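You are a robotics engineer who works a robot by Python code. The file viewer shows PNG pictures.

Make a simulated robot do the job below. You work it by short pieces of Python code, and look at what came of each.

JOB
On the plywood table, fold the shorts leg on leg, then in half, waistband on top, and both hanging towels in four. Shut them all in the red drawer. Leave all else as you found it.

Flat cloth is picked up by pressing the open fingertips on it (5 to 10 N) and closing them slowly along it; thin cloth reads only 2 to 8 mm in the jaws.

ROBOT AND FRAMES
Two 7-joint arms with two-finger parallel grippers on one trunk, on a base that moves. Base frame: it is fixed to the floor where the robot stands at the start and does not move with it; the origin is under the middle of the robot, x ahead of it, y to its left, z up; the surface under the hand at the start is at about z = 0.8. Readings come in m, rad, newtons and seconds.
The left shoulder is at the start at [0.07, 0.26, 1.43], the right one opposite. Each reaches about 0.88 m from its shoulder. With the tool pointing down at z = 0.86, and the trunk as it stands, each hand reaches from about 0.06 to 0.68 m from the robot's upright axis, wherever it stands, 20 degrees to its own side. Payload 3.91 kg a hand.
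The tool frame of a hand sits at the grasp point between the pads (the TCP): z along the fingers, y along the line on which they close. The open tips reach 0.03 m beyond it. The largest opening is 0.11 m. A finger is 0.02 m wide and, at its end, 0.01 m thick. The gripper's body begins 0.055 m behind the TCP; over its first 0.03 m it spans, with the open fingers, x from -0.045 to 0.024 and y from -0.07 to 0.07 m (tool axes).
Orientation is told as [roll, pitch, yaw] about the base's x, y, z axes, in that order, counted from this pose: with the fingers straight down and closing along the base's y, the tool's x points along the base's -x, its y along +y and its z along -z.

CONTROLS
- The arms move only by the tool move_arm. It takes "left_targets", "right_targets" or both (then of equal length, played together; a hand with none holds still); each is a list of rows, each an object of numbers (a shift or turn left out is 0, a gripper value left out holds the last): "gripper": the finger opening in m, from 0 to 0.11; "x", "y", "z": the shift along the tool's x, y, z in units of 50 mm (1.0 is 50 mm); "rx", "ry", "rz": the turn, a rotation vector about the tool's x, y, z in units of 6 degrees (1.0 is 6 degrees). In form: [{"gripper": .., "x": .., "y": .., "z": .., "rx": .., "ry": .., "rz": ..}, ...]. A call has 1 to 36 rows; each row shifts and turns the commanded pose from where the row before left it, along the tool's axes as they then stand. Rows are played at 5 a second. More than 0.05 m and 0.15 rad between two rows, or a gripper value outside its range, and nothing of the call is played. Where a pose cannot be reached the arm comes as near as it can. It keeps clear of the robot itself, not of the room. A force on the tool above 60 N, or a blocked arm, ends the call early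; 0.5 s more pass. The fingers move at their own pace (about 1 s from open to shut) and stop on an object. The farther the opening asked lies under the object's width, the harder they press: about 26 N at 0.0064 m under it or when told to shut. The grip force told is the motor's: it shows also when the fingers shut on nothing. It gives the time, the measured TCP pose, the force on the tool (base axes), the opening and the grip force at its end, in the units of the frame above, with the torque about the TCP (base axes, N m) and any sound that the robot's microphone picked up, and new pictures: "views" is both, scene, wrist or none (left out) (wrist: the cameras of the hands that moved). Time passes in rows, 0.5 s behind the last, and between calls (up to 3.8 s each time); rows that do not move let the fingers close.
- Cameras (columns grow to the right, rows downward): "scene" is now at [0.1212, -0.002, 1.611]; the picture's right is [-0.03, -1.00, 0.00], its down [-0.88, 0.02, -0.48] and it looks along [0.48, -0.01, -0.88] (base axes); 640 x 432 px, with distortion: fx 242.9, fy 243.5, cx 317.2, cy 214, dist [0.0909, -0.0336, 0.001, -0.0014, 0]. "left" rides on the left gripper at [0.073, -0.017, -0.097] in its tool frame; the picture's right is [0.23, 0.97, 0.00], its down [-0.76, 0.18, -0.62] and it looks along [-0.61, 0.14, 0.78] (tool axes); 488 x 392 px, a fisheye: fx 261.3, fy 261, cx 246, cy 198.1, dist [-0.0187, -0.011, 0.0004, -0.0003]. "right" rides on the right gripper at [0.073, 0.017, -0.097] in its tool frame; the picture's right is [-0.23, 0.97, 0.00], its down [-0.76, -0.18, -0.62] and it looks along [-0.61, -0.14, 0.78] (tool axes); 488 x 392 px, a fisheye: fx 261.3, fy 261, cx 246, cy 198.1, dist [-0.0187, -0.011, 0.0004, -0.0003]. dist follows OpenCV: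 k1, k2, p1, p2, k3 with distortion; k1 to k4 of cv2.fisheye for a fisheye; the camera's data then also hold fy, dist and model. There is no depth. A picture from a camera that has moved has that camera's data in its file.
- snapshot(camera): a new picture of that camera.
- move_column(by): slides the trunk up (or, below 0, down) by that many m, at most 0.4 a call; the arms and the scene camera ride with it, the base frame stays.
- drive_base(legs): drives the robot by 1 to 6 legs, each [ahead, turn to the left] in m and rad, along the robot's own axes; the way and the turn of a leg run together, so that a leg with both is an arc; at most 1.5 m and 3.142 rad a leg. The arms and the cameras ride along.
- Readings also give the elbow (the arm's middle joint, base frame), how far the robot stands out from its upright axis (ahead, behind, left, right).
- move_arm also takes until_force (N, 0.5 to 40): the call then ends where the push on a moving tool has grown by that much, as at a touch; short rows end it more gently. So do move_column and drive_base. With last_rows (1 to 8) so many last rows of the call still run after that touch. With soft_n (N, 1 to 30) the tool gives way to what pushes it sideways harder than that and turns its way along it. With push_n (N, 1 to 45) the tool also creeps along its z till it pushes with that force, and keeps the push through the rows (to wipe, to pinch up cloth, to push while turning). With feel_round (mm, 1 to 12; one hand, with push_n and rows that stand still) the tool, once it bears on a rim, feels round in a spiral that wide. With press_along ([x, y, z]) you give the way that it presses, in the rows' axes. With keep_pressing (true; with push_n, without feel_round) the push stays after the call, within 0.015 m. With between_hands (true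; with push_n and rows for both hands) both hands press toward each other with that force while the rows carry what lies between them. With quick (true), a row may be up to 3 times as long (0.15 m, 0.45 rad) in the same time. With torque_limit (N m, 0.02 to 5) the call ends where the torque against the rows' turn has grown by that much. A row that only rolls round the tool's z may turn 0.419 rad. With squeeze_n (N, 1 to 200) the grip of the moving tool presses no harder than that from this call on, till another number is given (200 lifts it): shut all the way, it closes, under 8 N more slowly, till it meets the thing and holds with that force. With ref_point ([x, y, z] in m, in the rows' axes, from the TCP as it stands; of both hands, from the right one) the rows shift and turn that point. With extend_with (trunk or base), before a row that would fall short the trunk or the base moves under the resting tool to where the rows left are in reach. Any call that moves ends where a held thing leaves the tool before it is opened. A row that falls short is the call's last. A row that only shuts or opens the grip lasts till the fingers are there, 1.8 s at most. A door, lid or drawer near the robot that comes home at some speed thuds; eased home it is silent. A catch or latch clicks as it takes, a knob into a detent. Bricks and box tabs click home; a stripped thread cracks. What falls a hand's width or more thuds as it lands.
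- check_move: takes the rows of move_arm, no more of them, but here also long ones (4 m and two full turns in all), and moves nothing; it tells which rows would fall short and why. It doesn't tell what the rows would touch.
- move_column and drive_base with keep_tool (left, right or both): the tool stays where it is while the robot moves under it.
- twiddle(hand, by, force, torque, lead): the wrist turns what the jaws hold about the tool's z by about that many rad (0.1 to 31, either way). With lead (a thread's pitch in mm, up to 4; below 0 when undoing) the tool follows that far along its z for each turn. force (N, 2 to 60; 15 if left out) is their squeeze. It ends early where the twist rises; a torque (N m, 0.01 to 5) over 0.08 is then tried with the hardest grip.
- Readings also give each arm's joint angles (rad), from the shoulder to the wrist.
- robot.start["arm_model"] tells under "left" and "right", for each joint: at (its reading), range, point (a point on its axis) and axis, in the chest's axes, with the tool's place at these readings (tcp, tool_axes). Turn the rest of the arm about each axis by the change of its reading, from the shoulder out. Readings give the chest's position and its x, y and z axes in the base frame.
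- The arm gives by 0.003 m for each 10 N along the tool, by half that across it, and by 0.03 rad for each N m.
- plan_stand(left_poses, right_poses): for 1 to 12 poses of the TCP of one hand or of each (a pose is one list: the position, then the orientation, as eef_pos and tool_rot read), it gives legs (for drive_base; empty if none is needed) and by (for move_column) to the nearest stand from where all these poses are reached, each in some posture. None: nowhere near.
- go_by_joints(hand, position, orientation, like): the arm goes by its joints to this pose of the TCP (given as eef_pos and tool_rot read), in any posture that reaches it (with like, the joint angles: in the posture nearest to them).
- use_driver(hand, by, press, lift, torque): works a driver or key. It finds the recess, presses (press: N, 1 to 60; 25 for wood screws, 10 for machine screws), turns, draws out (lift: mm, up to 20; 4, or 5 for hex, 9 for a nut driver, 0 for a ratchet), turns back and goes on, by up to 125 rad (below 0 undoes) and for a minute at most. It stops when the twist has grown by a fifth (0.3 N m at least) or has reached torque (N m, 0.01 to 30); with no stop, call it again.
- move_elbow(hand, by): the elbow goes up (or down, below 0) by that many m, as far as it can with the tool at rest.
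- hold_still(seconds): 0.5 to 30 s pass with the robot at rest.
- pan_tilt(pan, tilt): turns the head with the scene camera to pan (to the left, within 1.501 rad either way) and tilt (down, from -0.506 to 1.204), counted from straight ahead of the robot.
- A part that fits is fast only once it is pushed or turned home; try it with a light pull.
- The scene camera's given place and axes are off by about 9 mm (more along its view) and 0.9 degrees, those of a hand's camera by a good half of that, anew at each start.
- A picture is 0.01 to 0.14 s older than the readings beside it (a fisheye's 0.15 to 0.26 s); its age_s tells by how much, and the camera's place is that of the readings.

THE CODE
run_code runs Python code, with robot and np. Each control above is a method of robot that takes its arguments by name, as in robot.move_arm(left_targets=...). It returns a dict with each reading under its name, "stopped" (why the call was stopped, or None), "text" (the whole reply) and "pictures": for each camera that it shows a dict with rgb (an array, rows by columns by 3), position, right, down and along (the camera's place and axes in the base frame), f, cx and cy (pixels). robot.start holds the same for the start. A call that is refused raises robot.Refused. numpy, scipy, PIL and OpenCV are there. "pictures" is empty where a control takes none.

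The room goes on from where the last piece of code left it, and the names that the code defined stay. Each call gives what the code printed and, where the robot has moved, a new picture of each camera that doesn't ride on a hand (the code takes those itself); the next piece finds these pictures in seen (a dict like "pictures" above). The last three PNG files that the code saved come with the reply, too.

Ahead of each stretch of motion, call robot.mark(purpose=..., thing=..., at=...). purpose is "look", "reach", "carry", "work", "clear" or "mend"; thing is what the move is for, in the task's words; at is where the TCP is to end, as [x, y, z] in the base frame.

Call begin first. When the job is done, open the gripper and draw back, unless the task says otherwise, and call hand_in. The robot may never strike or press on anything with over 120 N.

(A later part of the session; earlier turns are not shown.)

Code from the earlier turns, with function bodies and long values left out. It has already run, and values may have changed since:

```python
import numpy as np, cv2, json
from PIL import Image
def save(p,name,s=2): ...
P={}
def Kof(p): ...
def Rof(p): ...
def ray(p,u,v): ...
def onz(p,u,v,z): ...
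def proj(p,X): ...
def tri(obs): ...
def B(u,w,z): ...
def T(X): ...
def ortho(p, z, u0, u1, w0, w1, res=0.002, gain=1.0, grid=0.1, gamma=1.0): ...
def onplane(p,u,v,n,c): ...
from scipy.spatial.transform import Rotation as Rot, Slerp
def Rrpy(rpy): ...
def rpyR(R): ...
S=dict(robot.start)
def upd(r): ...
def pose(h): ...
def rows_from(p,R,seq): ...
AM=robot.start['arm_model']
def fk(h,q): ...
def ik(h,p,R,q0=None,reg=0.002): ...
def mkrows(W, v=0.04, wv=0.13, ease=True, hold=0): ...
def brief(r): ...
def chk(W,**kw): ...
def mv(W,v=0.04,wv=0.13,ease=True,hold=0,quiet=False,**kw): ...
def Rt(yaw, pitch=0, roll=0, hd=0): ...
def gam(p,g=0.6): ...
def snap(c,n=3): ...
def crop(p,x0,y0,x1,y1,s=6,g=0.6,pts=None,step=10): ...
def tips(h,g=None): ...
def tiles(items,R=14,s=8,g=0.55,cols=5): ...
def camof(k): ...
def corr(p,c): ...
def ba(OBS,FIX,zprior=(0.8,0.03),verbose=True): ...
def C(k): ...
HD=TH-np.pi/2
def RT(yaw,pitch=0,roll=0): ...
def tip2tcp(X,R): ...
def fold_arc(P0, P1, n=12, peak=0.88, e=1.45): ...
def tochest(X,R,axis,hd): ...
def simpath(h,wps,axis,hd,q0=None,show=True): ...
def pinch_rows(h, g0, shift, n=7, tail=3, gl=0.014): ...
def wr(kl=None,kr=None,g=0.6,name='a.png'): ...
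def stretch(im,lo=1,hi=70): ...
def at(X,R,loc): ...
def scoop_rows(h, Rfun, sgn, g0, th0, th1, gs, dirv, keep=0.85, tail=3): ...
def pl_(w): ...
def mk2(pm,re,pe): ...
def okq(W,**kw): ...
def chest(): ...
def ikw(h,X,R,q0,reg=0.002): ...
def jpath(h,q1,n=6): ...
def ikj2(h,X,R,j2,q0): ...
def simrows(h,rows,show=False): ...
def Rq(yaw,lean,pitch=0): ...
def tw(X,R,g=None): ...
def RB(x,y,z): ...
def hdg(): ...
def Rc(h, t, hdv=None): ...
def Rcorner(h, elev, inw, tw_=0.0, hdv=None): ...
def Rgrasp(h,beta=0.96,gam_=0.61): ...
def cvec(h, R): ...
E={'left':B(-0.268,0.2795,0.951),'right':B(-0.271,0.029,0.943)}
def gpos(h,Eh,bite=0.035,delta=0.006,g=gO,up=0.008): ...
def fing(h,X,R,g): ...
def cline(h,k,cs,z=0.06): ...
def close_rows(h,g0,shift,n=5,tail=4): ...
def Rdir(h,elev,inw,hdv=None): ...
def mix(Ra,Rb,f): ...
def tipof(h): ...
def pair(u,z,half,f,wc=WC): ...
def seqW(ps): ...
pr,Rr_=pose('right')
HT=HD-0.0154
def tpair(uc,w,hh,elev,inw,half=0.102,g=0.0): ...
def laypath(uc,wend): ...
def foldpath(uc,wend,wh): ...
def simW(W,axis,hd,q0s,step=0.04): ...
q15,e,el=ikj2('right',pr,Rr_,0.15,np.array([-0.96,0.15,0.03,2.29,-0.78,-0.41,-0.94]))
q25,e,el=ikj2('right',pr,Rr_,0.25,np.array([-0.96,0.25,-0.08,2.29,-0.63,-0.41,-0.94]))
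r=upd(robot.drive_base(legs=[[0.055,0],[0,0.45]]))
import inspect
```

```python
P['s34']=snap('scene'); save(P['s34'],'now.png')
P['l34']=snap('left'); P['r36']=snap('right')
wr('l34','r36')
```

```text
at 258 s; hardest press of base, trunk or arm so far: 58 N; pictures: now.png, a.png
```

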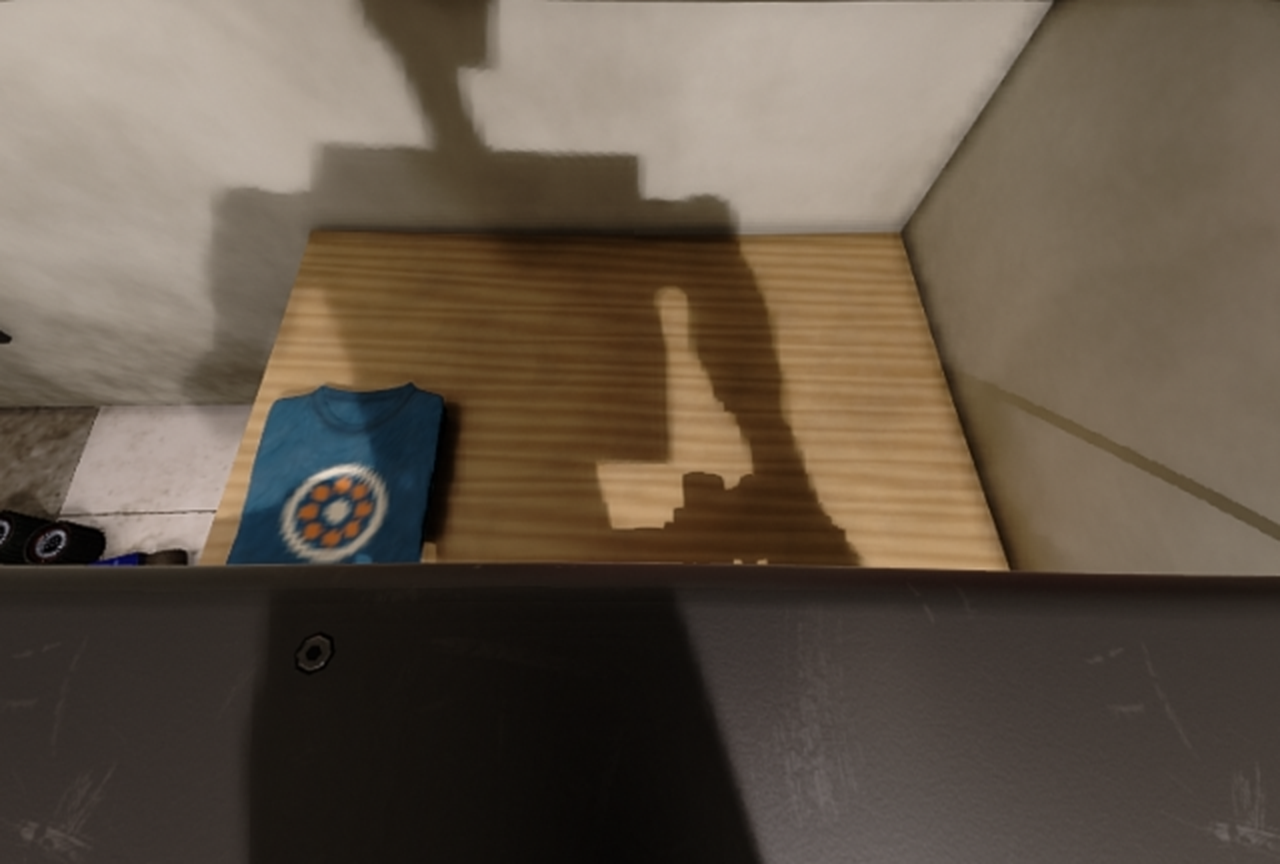

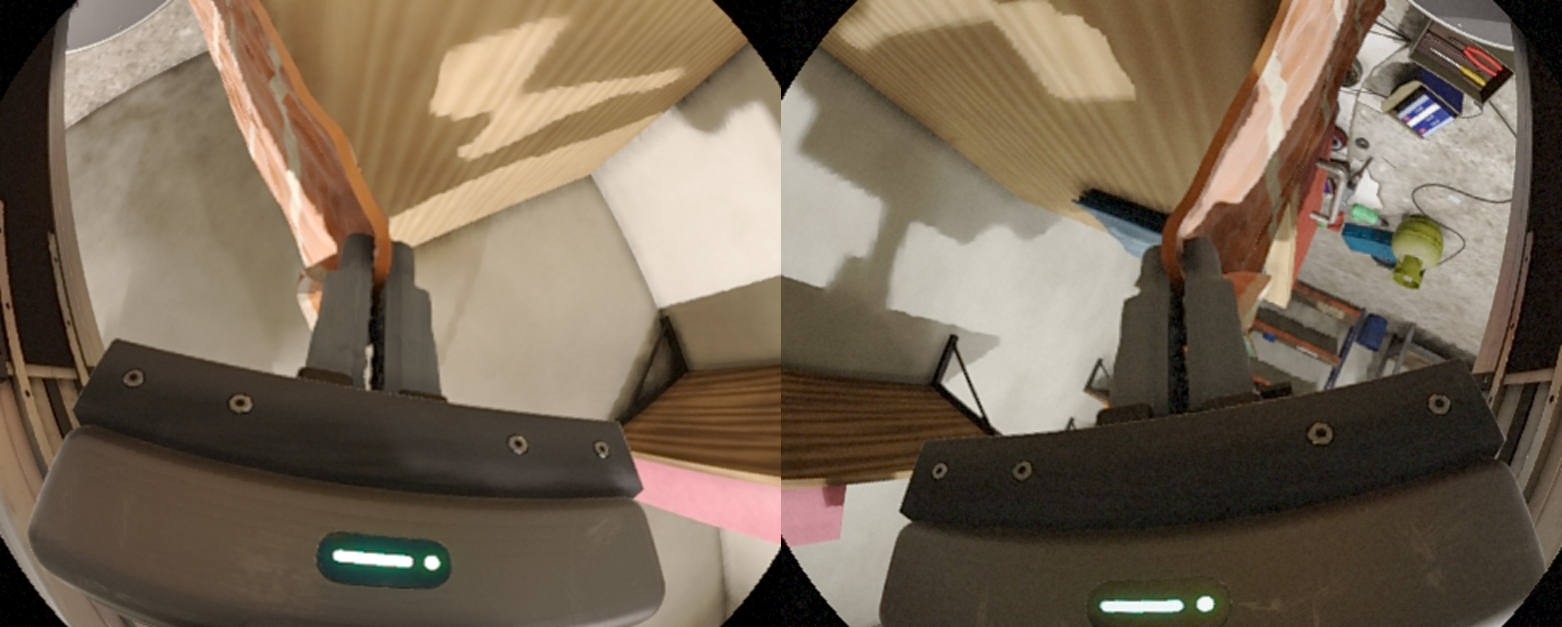

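```python
W=seqW(laypath(0.37,0.84))
ok=chk(W,v=0.035)
rows=mkrows(W,v=0.035)
for h in E: simrows(h,rows[h+'_targets'])
if ok:
    robot.mark(purpose='carry',thing='orange towel',at=[float(x) for x in W['left'][-1][0]])
    r=mv(W,v=0.035)
    P['s35']=snap('scene'); save(P['s35'],'now.png')
    wr('l35','r37')
    Image.fromarray(ortho(C('s35'),0.803,0.1,0.7,0.3,0.95,0.001,gamma=0.6)).save('b.png')
```

```text
18 rows: every row is in reach
left sim: minJ2 0.54 J5 -0.88 -0.1 J6 -0.42 -0.0 err 0.0 elbow u 0.71 0.81 zmin 1.14
right sim: minJ2 -0.02 J5 -0.93 -0.62 J6 -0.74 -0.45 err 0.0 elbow u -0.07 0.03 zmin 1.05
stopped: None
left T [0.4948 0.8259 0.9788] rpy [0.756, -0.562, -3.051] F [0.9, -0.8, 2.0] open 0.0031 grip 25.7 elbowT [0.7117 0.4849 1.186 ] q [0.7, 0.543, -0.703, 1.094, -0.878, -0.01, -0.311]
right T [0.2519 0.8287 0.9782] rpy [-0.757, -0.567, 1.033] F [0.9, 1.2, -1.0] open 0.0031 grip 26.0 elbowT [0.0229 0.4751 1.124 ] q [0.571, -0.007, -0.215, 1.037, -0.864, -0.597, -0.707]
base [0.3314, 0.0027, -1.006] chest [0.2762 0.1775 1.426 ] t 261.6
  + left joints allow a turn about the tool's z of : [3.665, -5.061]
  + right joints allow a turn about the tool's z of : [1.222, -4.014]
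  + hardest press of base, trunk or arm so far : 58 N
  + stops so far : 2
at 262 s; hardest press of base, trunk or arm so far: 58 N; pictures: scene, now.png, a.png, b.png
```

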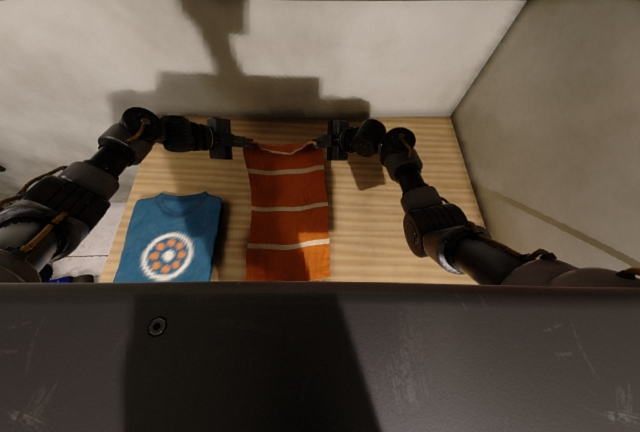

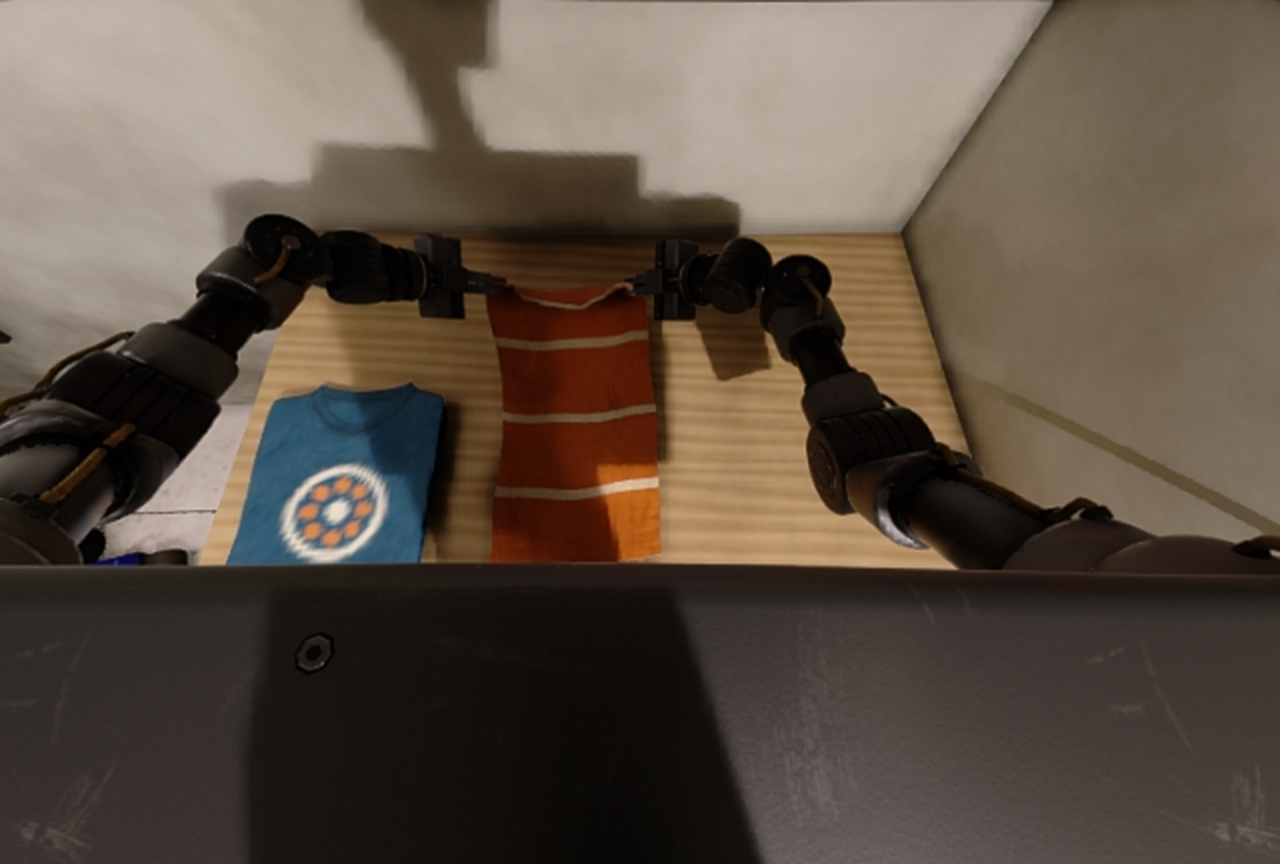

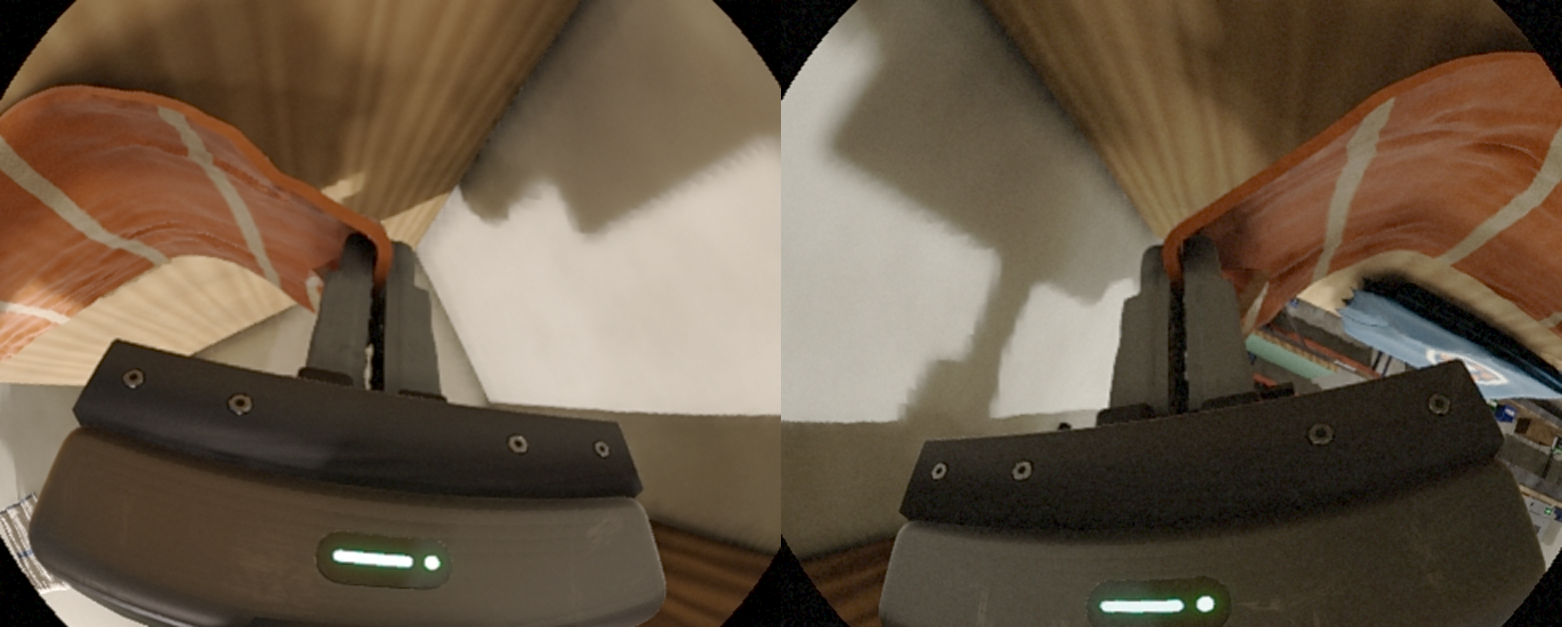

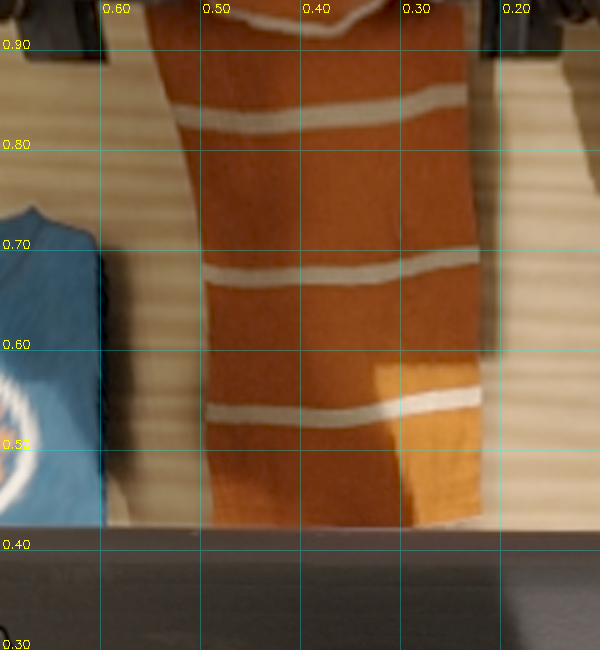

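```python
P['s35']=snap('scene',6)
pts=proj(C('s35'),np.array([tipof(h) for h in E]))
print(pts,[T(tipof(h)) for h in E])
Image.fromarray(crop(P['s35'],220,120,350,185,s=9,g=0.5,pts=pts)).save('a.png')
Image.fromarray(crop(P['s35'],230,225,345,290,s=9,g=0.6)).save('b.png')
Image.fromarray(np.hstack([crop(P['l35'],160,110,300,260,s=5,g=0.5),crop(P['r37'],200,110,340,260,s=5,g=0.5)])).save('c.png')
```

```text
[[251.5837 141.747 ]
 [314.1198 142.1503]] [array([0.4749, 0.8387, 0.9603]), array([0.2715, 0.842 , 0.9598])]
at 262 s; hardest press of base, trunk or arm so far: 58 N; pictures: a.png, b.png, c.png
```

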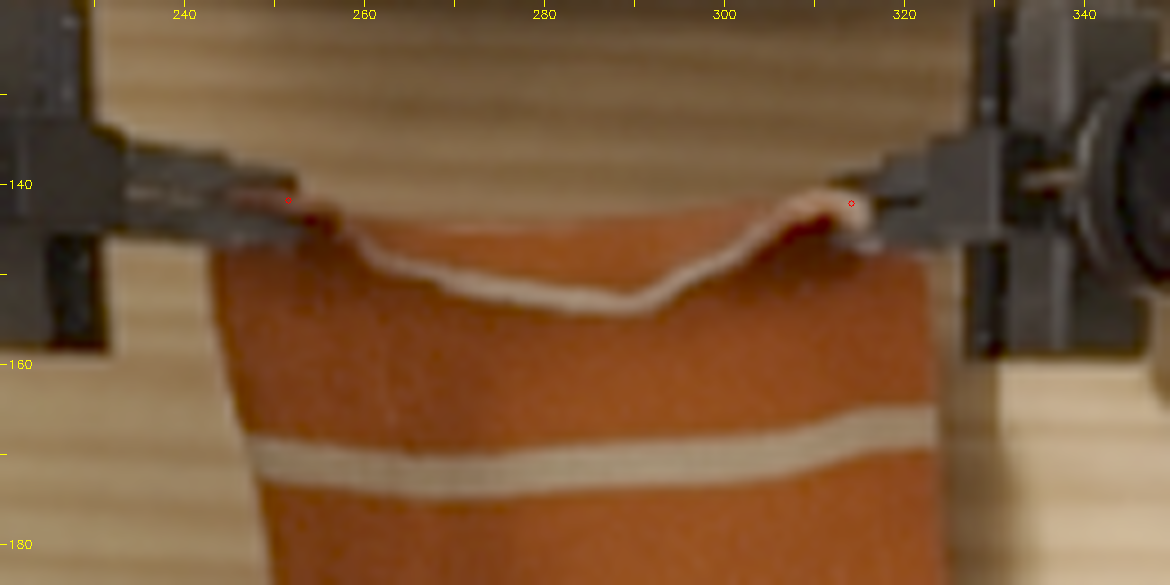

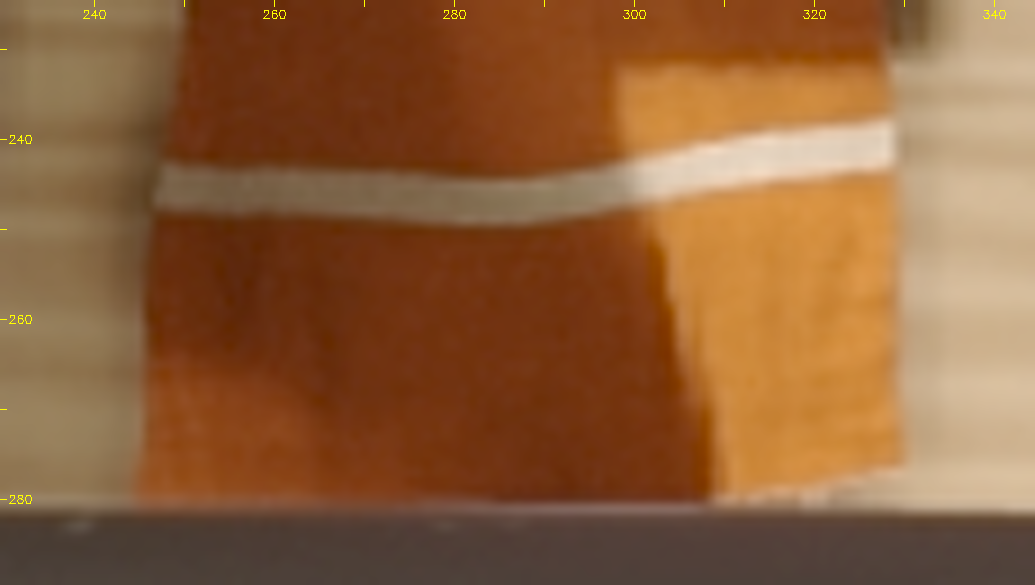

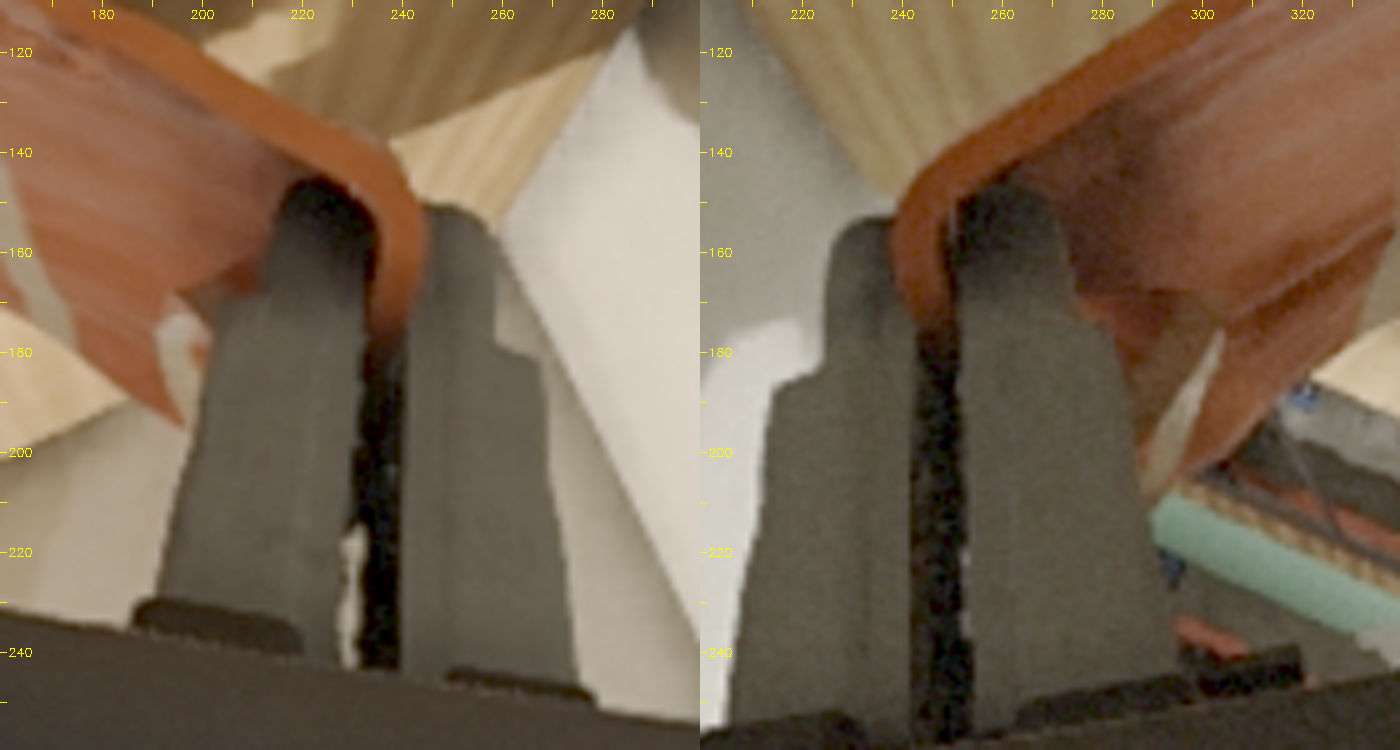

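```python
c=C('s35')
for px in [(330,275.5),(329,240.5),(247,245.5),(244.5,279)]: print(px,T(onz(c,*px,0.803)))
def tp2(uL,wL,uR,wR,hh,elev,inw,g=0.0,hR=None):
    yaw=np.arctan2(wR-wL,uL-uR)
    return {'left':tw(B(uL,wL,0.8+hh),Rdir('left',elev,inw,HD+yaw),g),'right':tw(B(uR,wR,0.8+(hh if hR is None else hR)),Rdir('right',elev,inw,HD+yaw),g)}
ps=[tp2(0.468,0.745,0.264,0.755,0.195,-0.85,0.72),tp2(0.463,0.645,0.259,0.66,0.19,-0.8,0.72),tp2(0.460,0.54,0.256,0.56,0.12,-0.8,0.72),tp2(0.458,0.448,0.254,0.470,0.028,-0.8,0.72)]
W=seqW(ps)
ok=chk(W,v=0.03)
rows=mkrows(W,v=0.03)
for h in E: simrows(h,rows[h+'_targets'])
# lowest points of gripper body/camera at the end
for h in E:
    p,R,_=W[h][-1]
    print(h,[round(float((p+R@np.array(l))[2]),3) for l in [(0.024,0.07,-0.055),(0.024,-0.07,-0.055),(-0.045,0.07,-0.055),(-0.045,-0.07,-0.055),(0.09,0.04,-0.097),(0.09,-0.04,-0.097),(0.01,0.012,0.03),(0.01,-0.012,0.03)]])
```

```text
(330, 275.5) [0.2184 0.4377 0.803 ]
(329, 240.5) [0.2189 0.5544 0.803 ]
(247, 245.5) [0.4941 0.5369 0.803 ]
(244.5, 279) [0.4883 0.4283 0.803 ]
17 rows: every row is in reach
left sim: minJ2 0.57 J5 -0.86 -0.06 J6 -0.36 -0.0 err 0.0 elbow u 0.72 0.8 zmin 1.14
right sim: minJ2 0.0 J5 -1.05 -0.69 J6 -0.71 -0.34 err 0.0 elbow u -0.01 0.02 zmin 1.05
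left [0.911, 0.814, 0.944, 0.846, 0.882, 0.826, 0.832, 0.815]
right [0.814, 0.911, 0.846, 0.944, 0.826, 0.882, 0.815, 0.832]
at 262 s; hardest press of base, trunk or arm so far: 58 N; pictures: scene
```

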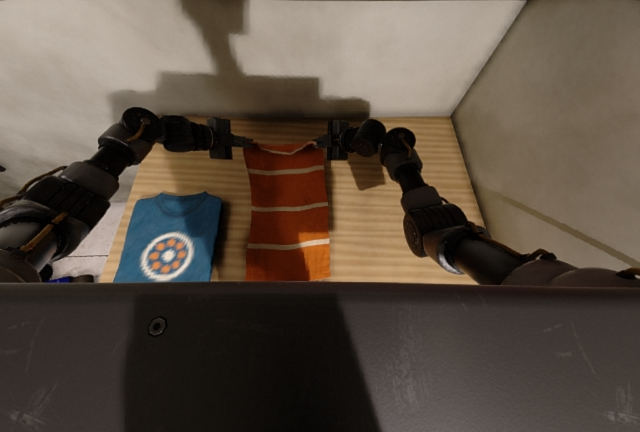

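```python
ps=[tp2(0.468,0.745,0.264,0.755,0.195,-0.9,0.72),tp2(0.463,0.645,0.259,0.66,0.19,-0.85,0.70),tp2(0.460,0.54,0.256,0.56,0.12,-0.9,0.66),tp2(0.458,0.448,0.254,0.470,0.028,-0.95,0.62)]
W=seqW(ps)
ok=chk(W,v=0.03)
rows=mkrows(W,v=0.03)
for h in E: simrows(h,rows[h+'_targets'])
p,R,_=W['left'][-1]
print([T(p+R@np.array(l)).round(3) for l in [(0.024,-0.07,-0.055),(0.095,-0.04,-0.09),(0.095,0.01,-0.09)]])
if ok:
    robot.mark(purpose='work',thing='orange towel',at=[float(x) for x in W['left'][-1][0]])
    r=mv(W,v=0.03)
    P['s36']=snap('scene'); 
    wr('l36','r38')
    Image.fromarray(ortho(C('s36'),0.806,0.1,0.7,0.35,0.85,0.0007,gamma=0.6)).save('b.png')
```

```text
17 rows: every row is in reach
left sim: minJ2 0.57 J5 -0.87 -0.09 J6 -0.44 -0.05 err 0.0 elbow u 0.72 0.8 zmin 1.14
right sim: minJ2 0.0 J5 -1.11 -0.63 J6 -0.77 -0.58 err 0.0 elbow u -0.01 0.02 zmin 1.05
[array([0.517, 0.352, 0.832]), array([0.598, 0.375, 0.839]), array([0.602, 0.416, 0.868])]
stopped: None
left T [0.4737 0.432  0.8461] rpy [0.724, -0.497, -2.852] F [0.9, -0.7, 3.0] open 0.0031 grip 25.8 elbowT [0.7516 0.1352 1.136 ] q [-0.466, 0.649, -0.588, 1.862, -0.094, -0.248, -0.672]
right T [0.2364 0.458  0.8467] rpy [-0.726, -0.492, 1.077] F [0.4, 0.9, -0.9] open 0.0031 grip 26.0 elbowT [0.0158 0.1152 1.069 ] q [-0.429, 0.019, -0.197, 1.754, -0.644, -0.581, -1.154]
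base [0.3314, 0.0027, -1.006] chest [0.2762 0.1775 1.426 ] t 266.2
  + left joints allow a turn about the tool's z of : [2.443, -4.014]
  + right joints allow a turn about the tool's z of : [0.873, -2.443]
  + hardest press of base, trunk or arm so far : 58 N
  + stops so far : 2
at 266 s; hardest press of base, trunk or arm so far: 58 N; pictures: scene, a.png, b.png
```

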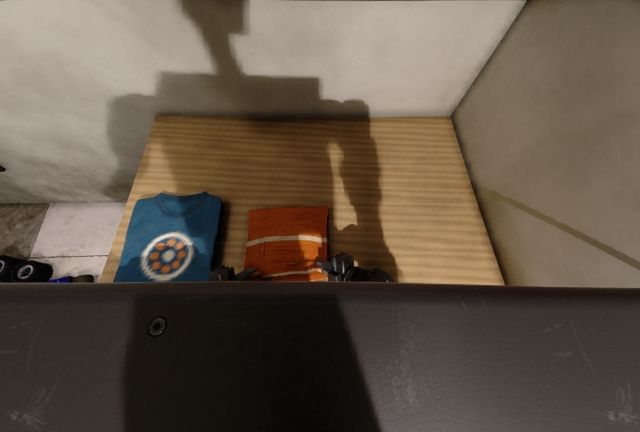

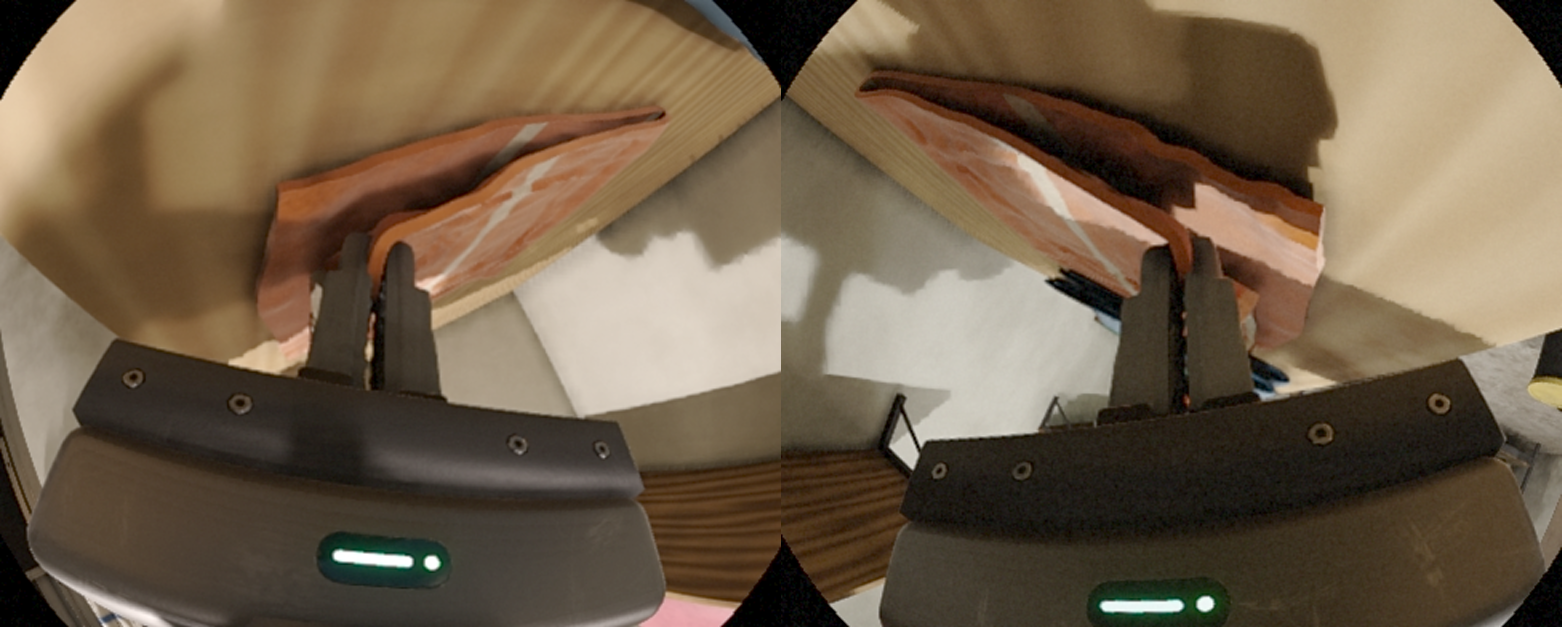

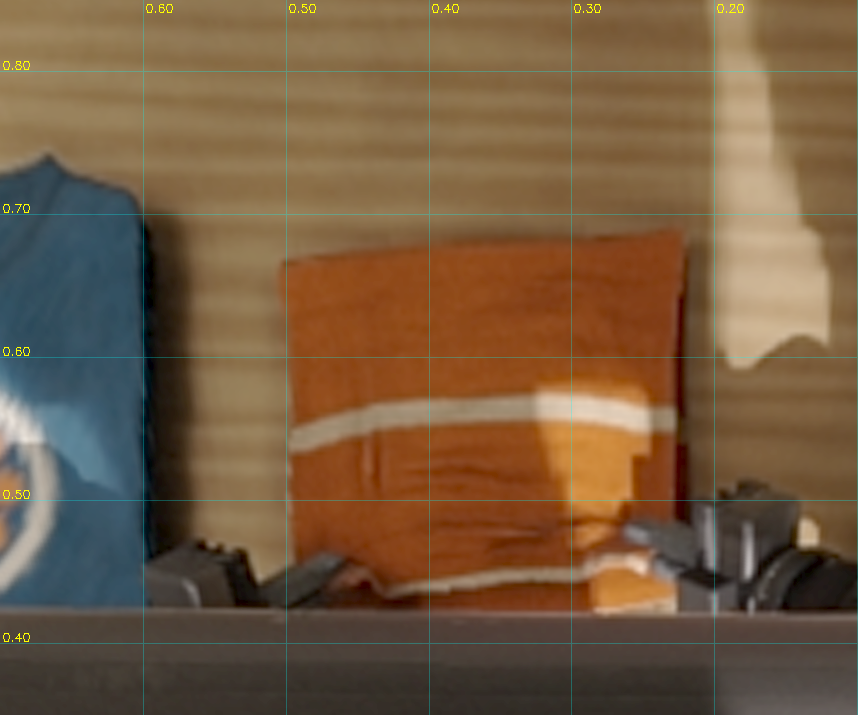

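```python
cl,cr=C('l36'),C('r38')
for n,c,px in [('L bottom corner',cl,(279/1.6,187/1.6)),('L fold',cl,(663/1.6,113/1.6)),('L bot stripe',cl,(535/1.6,125/1.6)),('R bottom corner',cr,((1322-781)/1.6,208/1.6)),('R fold',cr,((864-781)/1.6,83/1.6)),('R bot stripe',cr,((1012-781)/1.6,96/1.6))]:
    print(n,T(onz(c,*px,0.803)))
print([T(tipof(h)) for h in E])
Image.fromarray(crop(P['s36'],230,240,345,290,s=10,g=0.6)).save('b.png')
Image.fromarray(np.hstack([crop(P['l36'],140,100,300,260,s=5,g=0.5),crop(P['r38'],200,100,360,260,s=5,g=0.5)])).save('c.png')
```

```text
L bottom corner [0.4884 0.4174 0.803 ]
L fold [0.4976 0.6633 0.803 ]
L bot stripe [0.4932 0.5276 0.803 ]
R bottom corner [0.2208 0.4358 0.803 ]
R fold [0.232  0.7019 0.803 ]
R bot stripe [0.2189 0.5506 0.803 ]
[array([0.4578, 0.448 , 0.8263]), array([0.2552, 0.4704, 0.8269])]
at 266 s; hardest press of base, trunk or arm so far: 58 N; pictures: b.png, c.png
```

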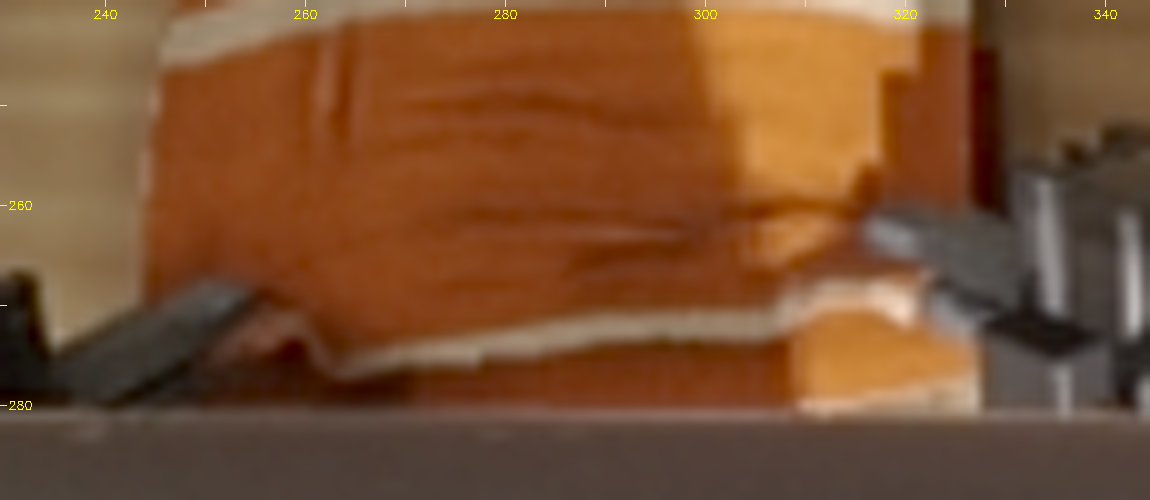

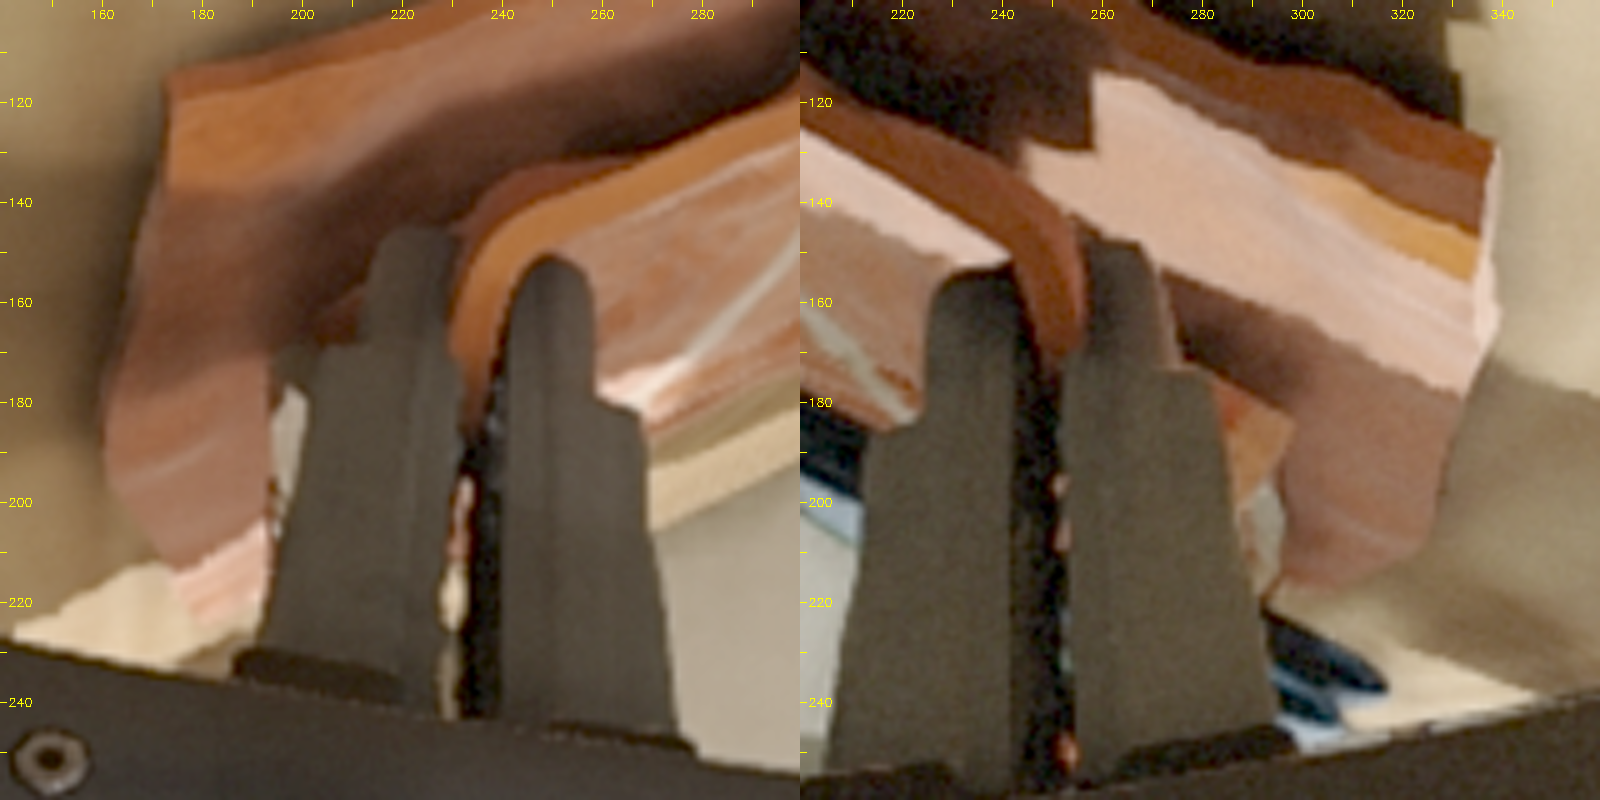

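```python
ks=[k for k in P if k.startswith('s')]
print(ks)
ims=[]
for k in ks:
    try: n=int(''.join(ch for ch in k[1:] if ch.isdigit()))
    except: continue
    if 4<=n<=23:
        im=gam(P[k],0.7)['rgb'][60:330,120:520].copy(); cv2.putText(im,k,(5,20),0,0.7,(255,255,0),2); ims.append(im)
while len(ims)%4: ims.append(np.zeros_like(ims[0]))
Image.fromarray(np.vstack([np.hstack(ims[i:i+4]) for i in range(0,len(ims),4)])).save('a.png')
```

```text
['scene', 's1', 's2', 's3', 's4', 's5', 's6', 's7', 's8', 's9', 's10', 's11', 's12', 's13', 's14', 's15', 's17', 's18', 's19', 's20', 's21', 's22', 's23', 's24', 's25', 's26', 's27', 's28', 's29', 's30', 's31', 's32', 's33', 's34', 's35', 's36']
at 266 s; hardest press of base, trunk or arm so far: 58 N; pictures: a.png
```

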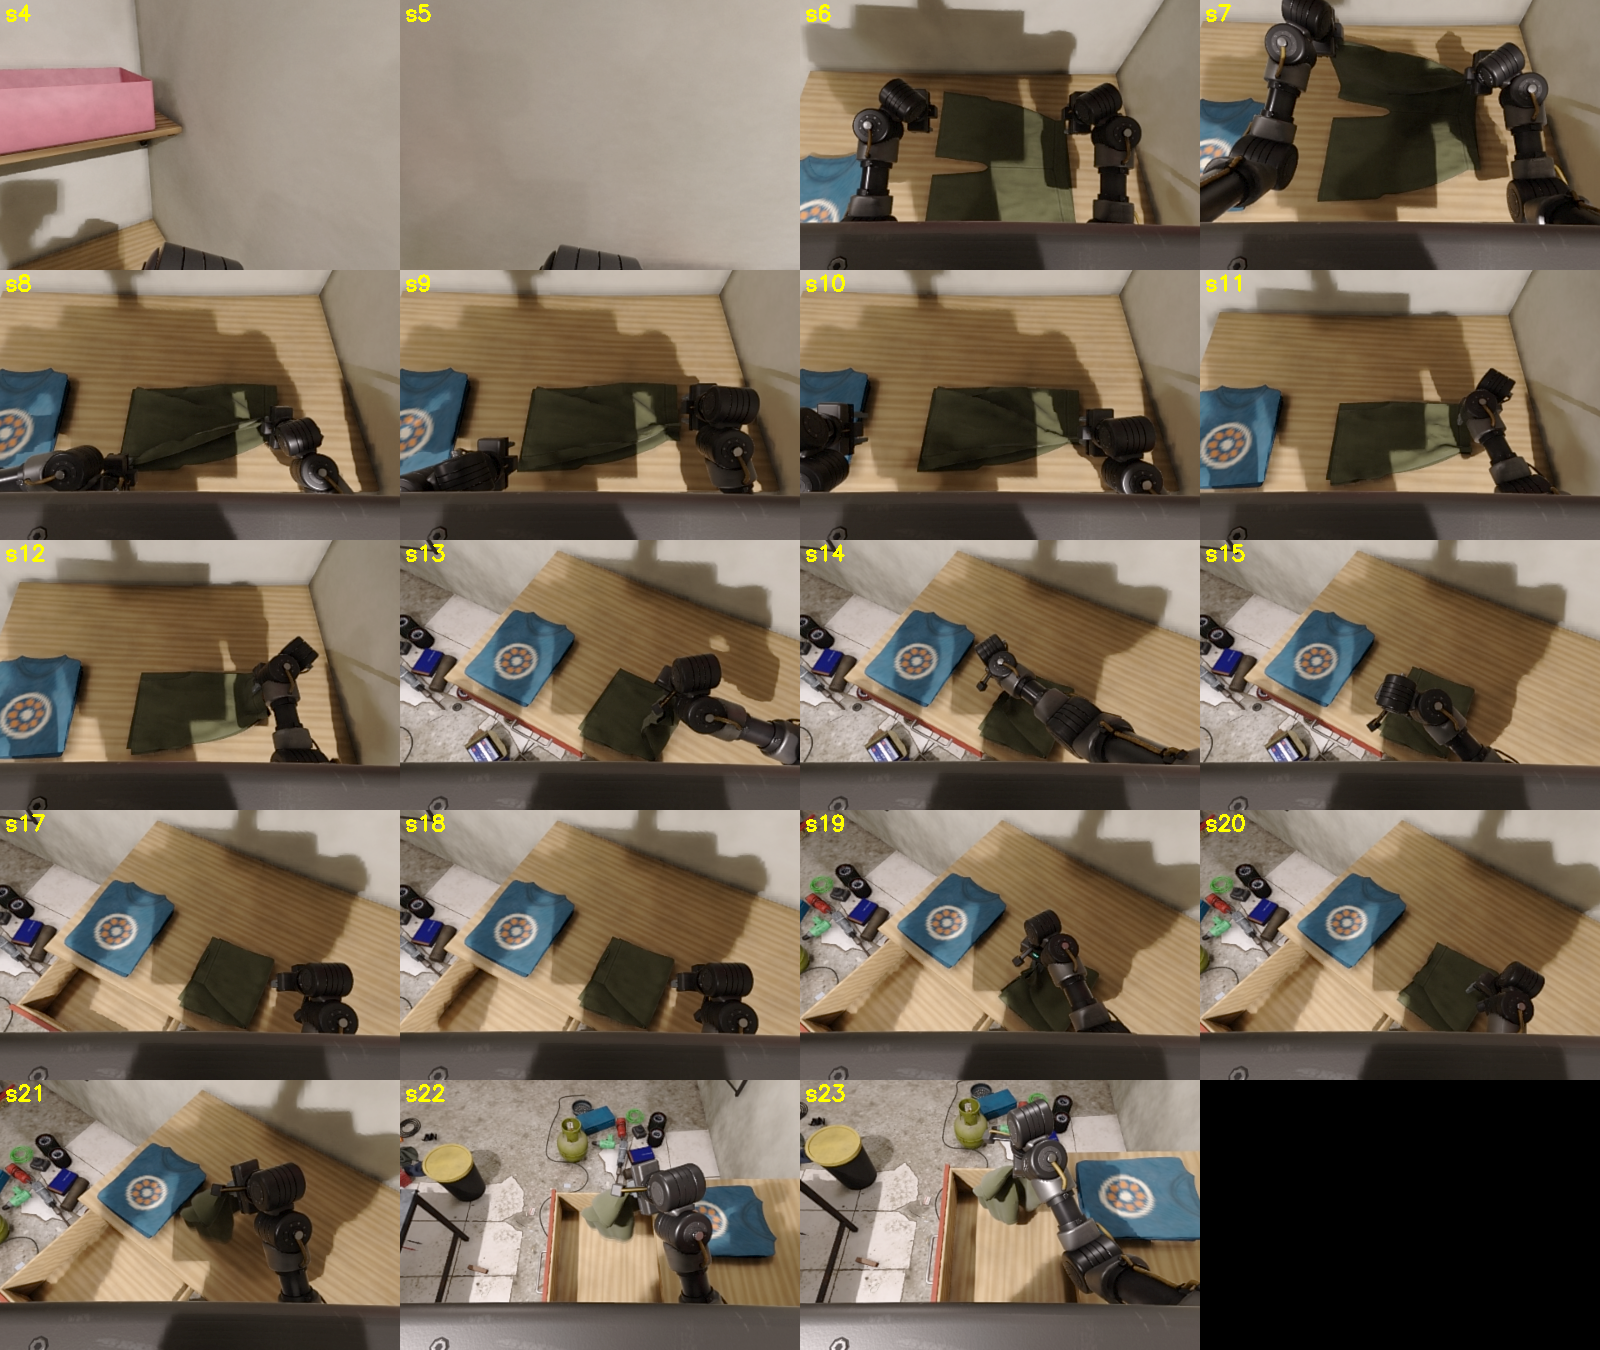

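```python
for h in E:
    print(h,np.array(AM[h]['range']).round(2).tolist()); q=np.array(S[h+'_joint angles']); p,R,J=fk(h,q); print(np.round(J,3),p.round(3))
import time
```

```text
left [[-1.15, 2.97], [-0.4, 2.57], [-2.57, 2.57], [0.03, 2.51], [-1.47, 1.47], [-2.01, 2.01], [-3.0, 3.0]]
[[ 0.07   0.188  0.   ]
 [ 0.07   0.26   0.   ]
 [ 0.029  0.329 -0.081]
 [-0.047  0.475 -0.29 ]
 [ 0.103  0.351 -0.42 ]
 [ 0.15   0.3   -0.455]
 [ 0.179  0.271 -0.491]] [ 0.252  0.2   -0.58 ]
right [[-1.15, 2.97], [-0.4, 2.57], [-2.57, 2.57], [0.03, 2.51], [-1.47, 1.47], [-2.01, 2.01], [-3.0, 3.0]]
[[ 0.07  -0.188  0.   ]
 [ 0.07  -0.26   0.   ]
 [ 0.023 -0.262 -0.103]
 [-0.06  -0.261 -0.357]
 [ 0.153 -0.215 -0.442]
 [ 0.204 -0.157 -0.454]
 [ 0.226 -0.123 -0.49 ]] [ 0.281 -0.037 -0.579]
at 266 s; hardest press of base, trunk or arm so far: 58 N; pictures: none, as the robot has not moved
```

```python
def Rf(yaw,pitch,roll): 
    # roll about the fold line (w) applied last
    return RT(yaw,pitch,roll)
def fold2(dirn,far,yawN,yawF,pN,pF,uR=0.222,uL=0.492,wN=0.475,wF=0.64,lean_end=0.3):
    s=dirn  # +1: right to left
    u0=(uR+0.02) if s>0 else (uL-0.02); u1=(uL-0.03) if s>0 else (uR+0.03)
    key=[(u0,0.86,0.12*s),(u0,0.803,0.12*s),(u0+(u1-u0)*0.2,0.87,0),(u0+(u1-u0)*0.5,0.90,-0.1*s),(u0+(u1-u0)*0.8,0.87,-0.2*s),(u1,0.825,-lean_end*s)]
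    W={}
    for h in E:
        isF=(h==far)
        W[h]=[tw(B(u,wF if isF else wN,z),Rf(yawF if isF else yawN,pF if isF else pN,r)) for u,z,r in key]
    return W
def simq(W,dz=0,dh=0):
    c,Hc=chest(); axis=c+np.array([0,0,dz]); hd=hdg()+dh; H=Rot.from_euler('z',hd).as_matrix(); out={}
    for h in W:
        q=np.array(S[h+'_joint angles']); p,R,_=fk(h,q); prev=(H@p+axis-np.array([0,0,dz]),H@R); qs=[];es=[];el=[]
        for k,(X,Rw,*_) in enumerate(W[h]):
            n=int(max(1,np.ceil(max(np.linalg.norm(X-prev[0])/0.04,Rot.from_matrix(prev[1].T@Rw).magnitude()/0.15))))
            for f in np.linspace(0,1,n+1)[1:]:
                a,A=tochest(prev[0]+(X-prev[0])*f,mix(prev[1],Rw,f),axis,hd); q,e=ik(h,a,A,q); qs.append(q); es.append(e); el.append(T(H@fk(h,q)[2][3]+axis))
            prev=(X,Rw)
        out[h]=(np.array(qs),np.array(es),np.array(el))
    return out
def summ(o):
    return ' | '.join(f"{h[0]} err {o[h][1].max():.3f} J2 {o[h][0][:,1].min():.2f} J4 {o[h][0][:,3].min():.2f}-{o[h][0][:,3].max():.2f} J5 {np.abs(o[h][0][:,4]).max():.2f} J6 {o[h][0][:,5].min():.2f},{o[h][0][:,5].max():.2f} J7 {o[h][0][:,6].min():.2f},{o[h][0][:,6].max():.2f} elu {o[h][2][:,0].min():.2f},{o[h][2][:,0].max():.2f}" for h in o)
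for dirn in(1,-1):
  for far in E:
    for dz in(0,-0.15):
        o=simq(fold2(dirn,far,0,0,-0.3,0.0),dz); print(dirn,far,dz,summ(o))
```

```text
1 left 0 l err 0.000 J2 -0.40 J4 0.76-1.93 J5 1.47 J6 -1.85,-0.41 J7 -1.02,0.06 elu 0.37,0.73 | r err 0.049 J2 -0.40 J4 0.99-1.92 J5 1.47 J6 -1.94,-0.62 J7 -1.11,1.43 elu 0.03,0.19
1 left -0.15 l err 0.060 J2 -0.29 J4 1.41-2.43 J5 1.08 J6 -2.01,-0.80 J7 -0.78,0.73 elu 0.42,0.78 | r err 0.152 J2 -0.40 J4 1.38-2.37 J5 1.47 J6 -2.01,-0.62 J7 -2.09,1.32 elu -0.02,0.19
1 right 0 l err 0.019 J2 -0.40 J4 1.32-2.12 J5 1.47 J6 -1.32,-0.36 J7 -1.29,0.49 elu 0.37,0.73 | r err 0.091 J2 -0.40 J4 0.79-1.81 J5 1.15 J6 -1.71,-0.66 J7 -1.09,1.24 elu 0.04,0.18
1 right -0.15 l err 0.107 J2 -0.40 J4 1.86-2.51 J5 1.47 J6 -1.80,-0.62 J7 -1.98,-0.01 elu 0.37,0.78 | r err 0.106 J2 -0.40 J4 0.95-2.29 J5 1.47 J6 -1.28,0.02 J7 -0.37,3.00 elu -0.07,0.19
-1 left 0 l err 0.000 J2 -0.28 J4 0.76-1.95 J5 1.28 J6 -1.93,-0.37 J7 -0.56,1.33 elu 0.41,0.74 | r err 0.012 J2 -0.40 J4 0.93-1.90 J5 1.34 J6 -1.67,-0.55 J7 -1.39,1.50 elu -0.09,0.19
-1 left -0.15 l err 0.029 J2 -0.37 J4 1.02-2.44 J5 1.47 J6 -1.14,-0.00 J7 -0.33,3.00 elu 0.37,0.82 | r err 0.102 J2 -0.40 J4 1.37-2.29 J5 1.47 J6 -2.01,-0.72 J7 -1.86,1.33 elu -0.05,0.19
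-1 right 0 l err 0.000 J2 -0.02 J4 1.47-2.12 J5 0.43 J6 -1.85,-0.32 J7 -0.58,1.30 elu 0.50,0.74 | r err 0.076 J2 -0.40 J4 0.70-1.76 J5 1.18 J6 -1.61,-0.67 J7 -1.40,1.54 elu 0.05,0.19
-1 right -0.15 l err 0.067 J2 -0.40 J4 1.86-2.51 J5 1.28 J6 -2.01,-0.69 J7 -0.41,1.62 elu 0.38,0.80 | r err 0.068 J2 -0.40 J4 1.19-2.27 J5 1.47 J6 -2.01,-1.04 J7 -2.17,0.80 elu 0.02,0.19
at 266 s; hardest press of base, trunk or arm so far: 58 N; pictures: none, as the robot has not moved
```

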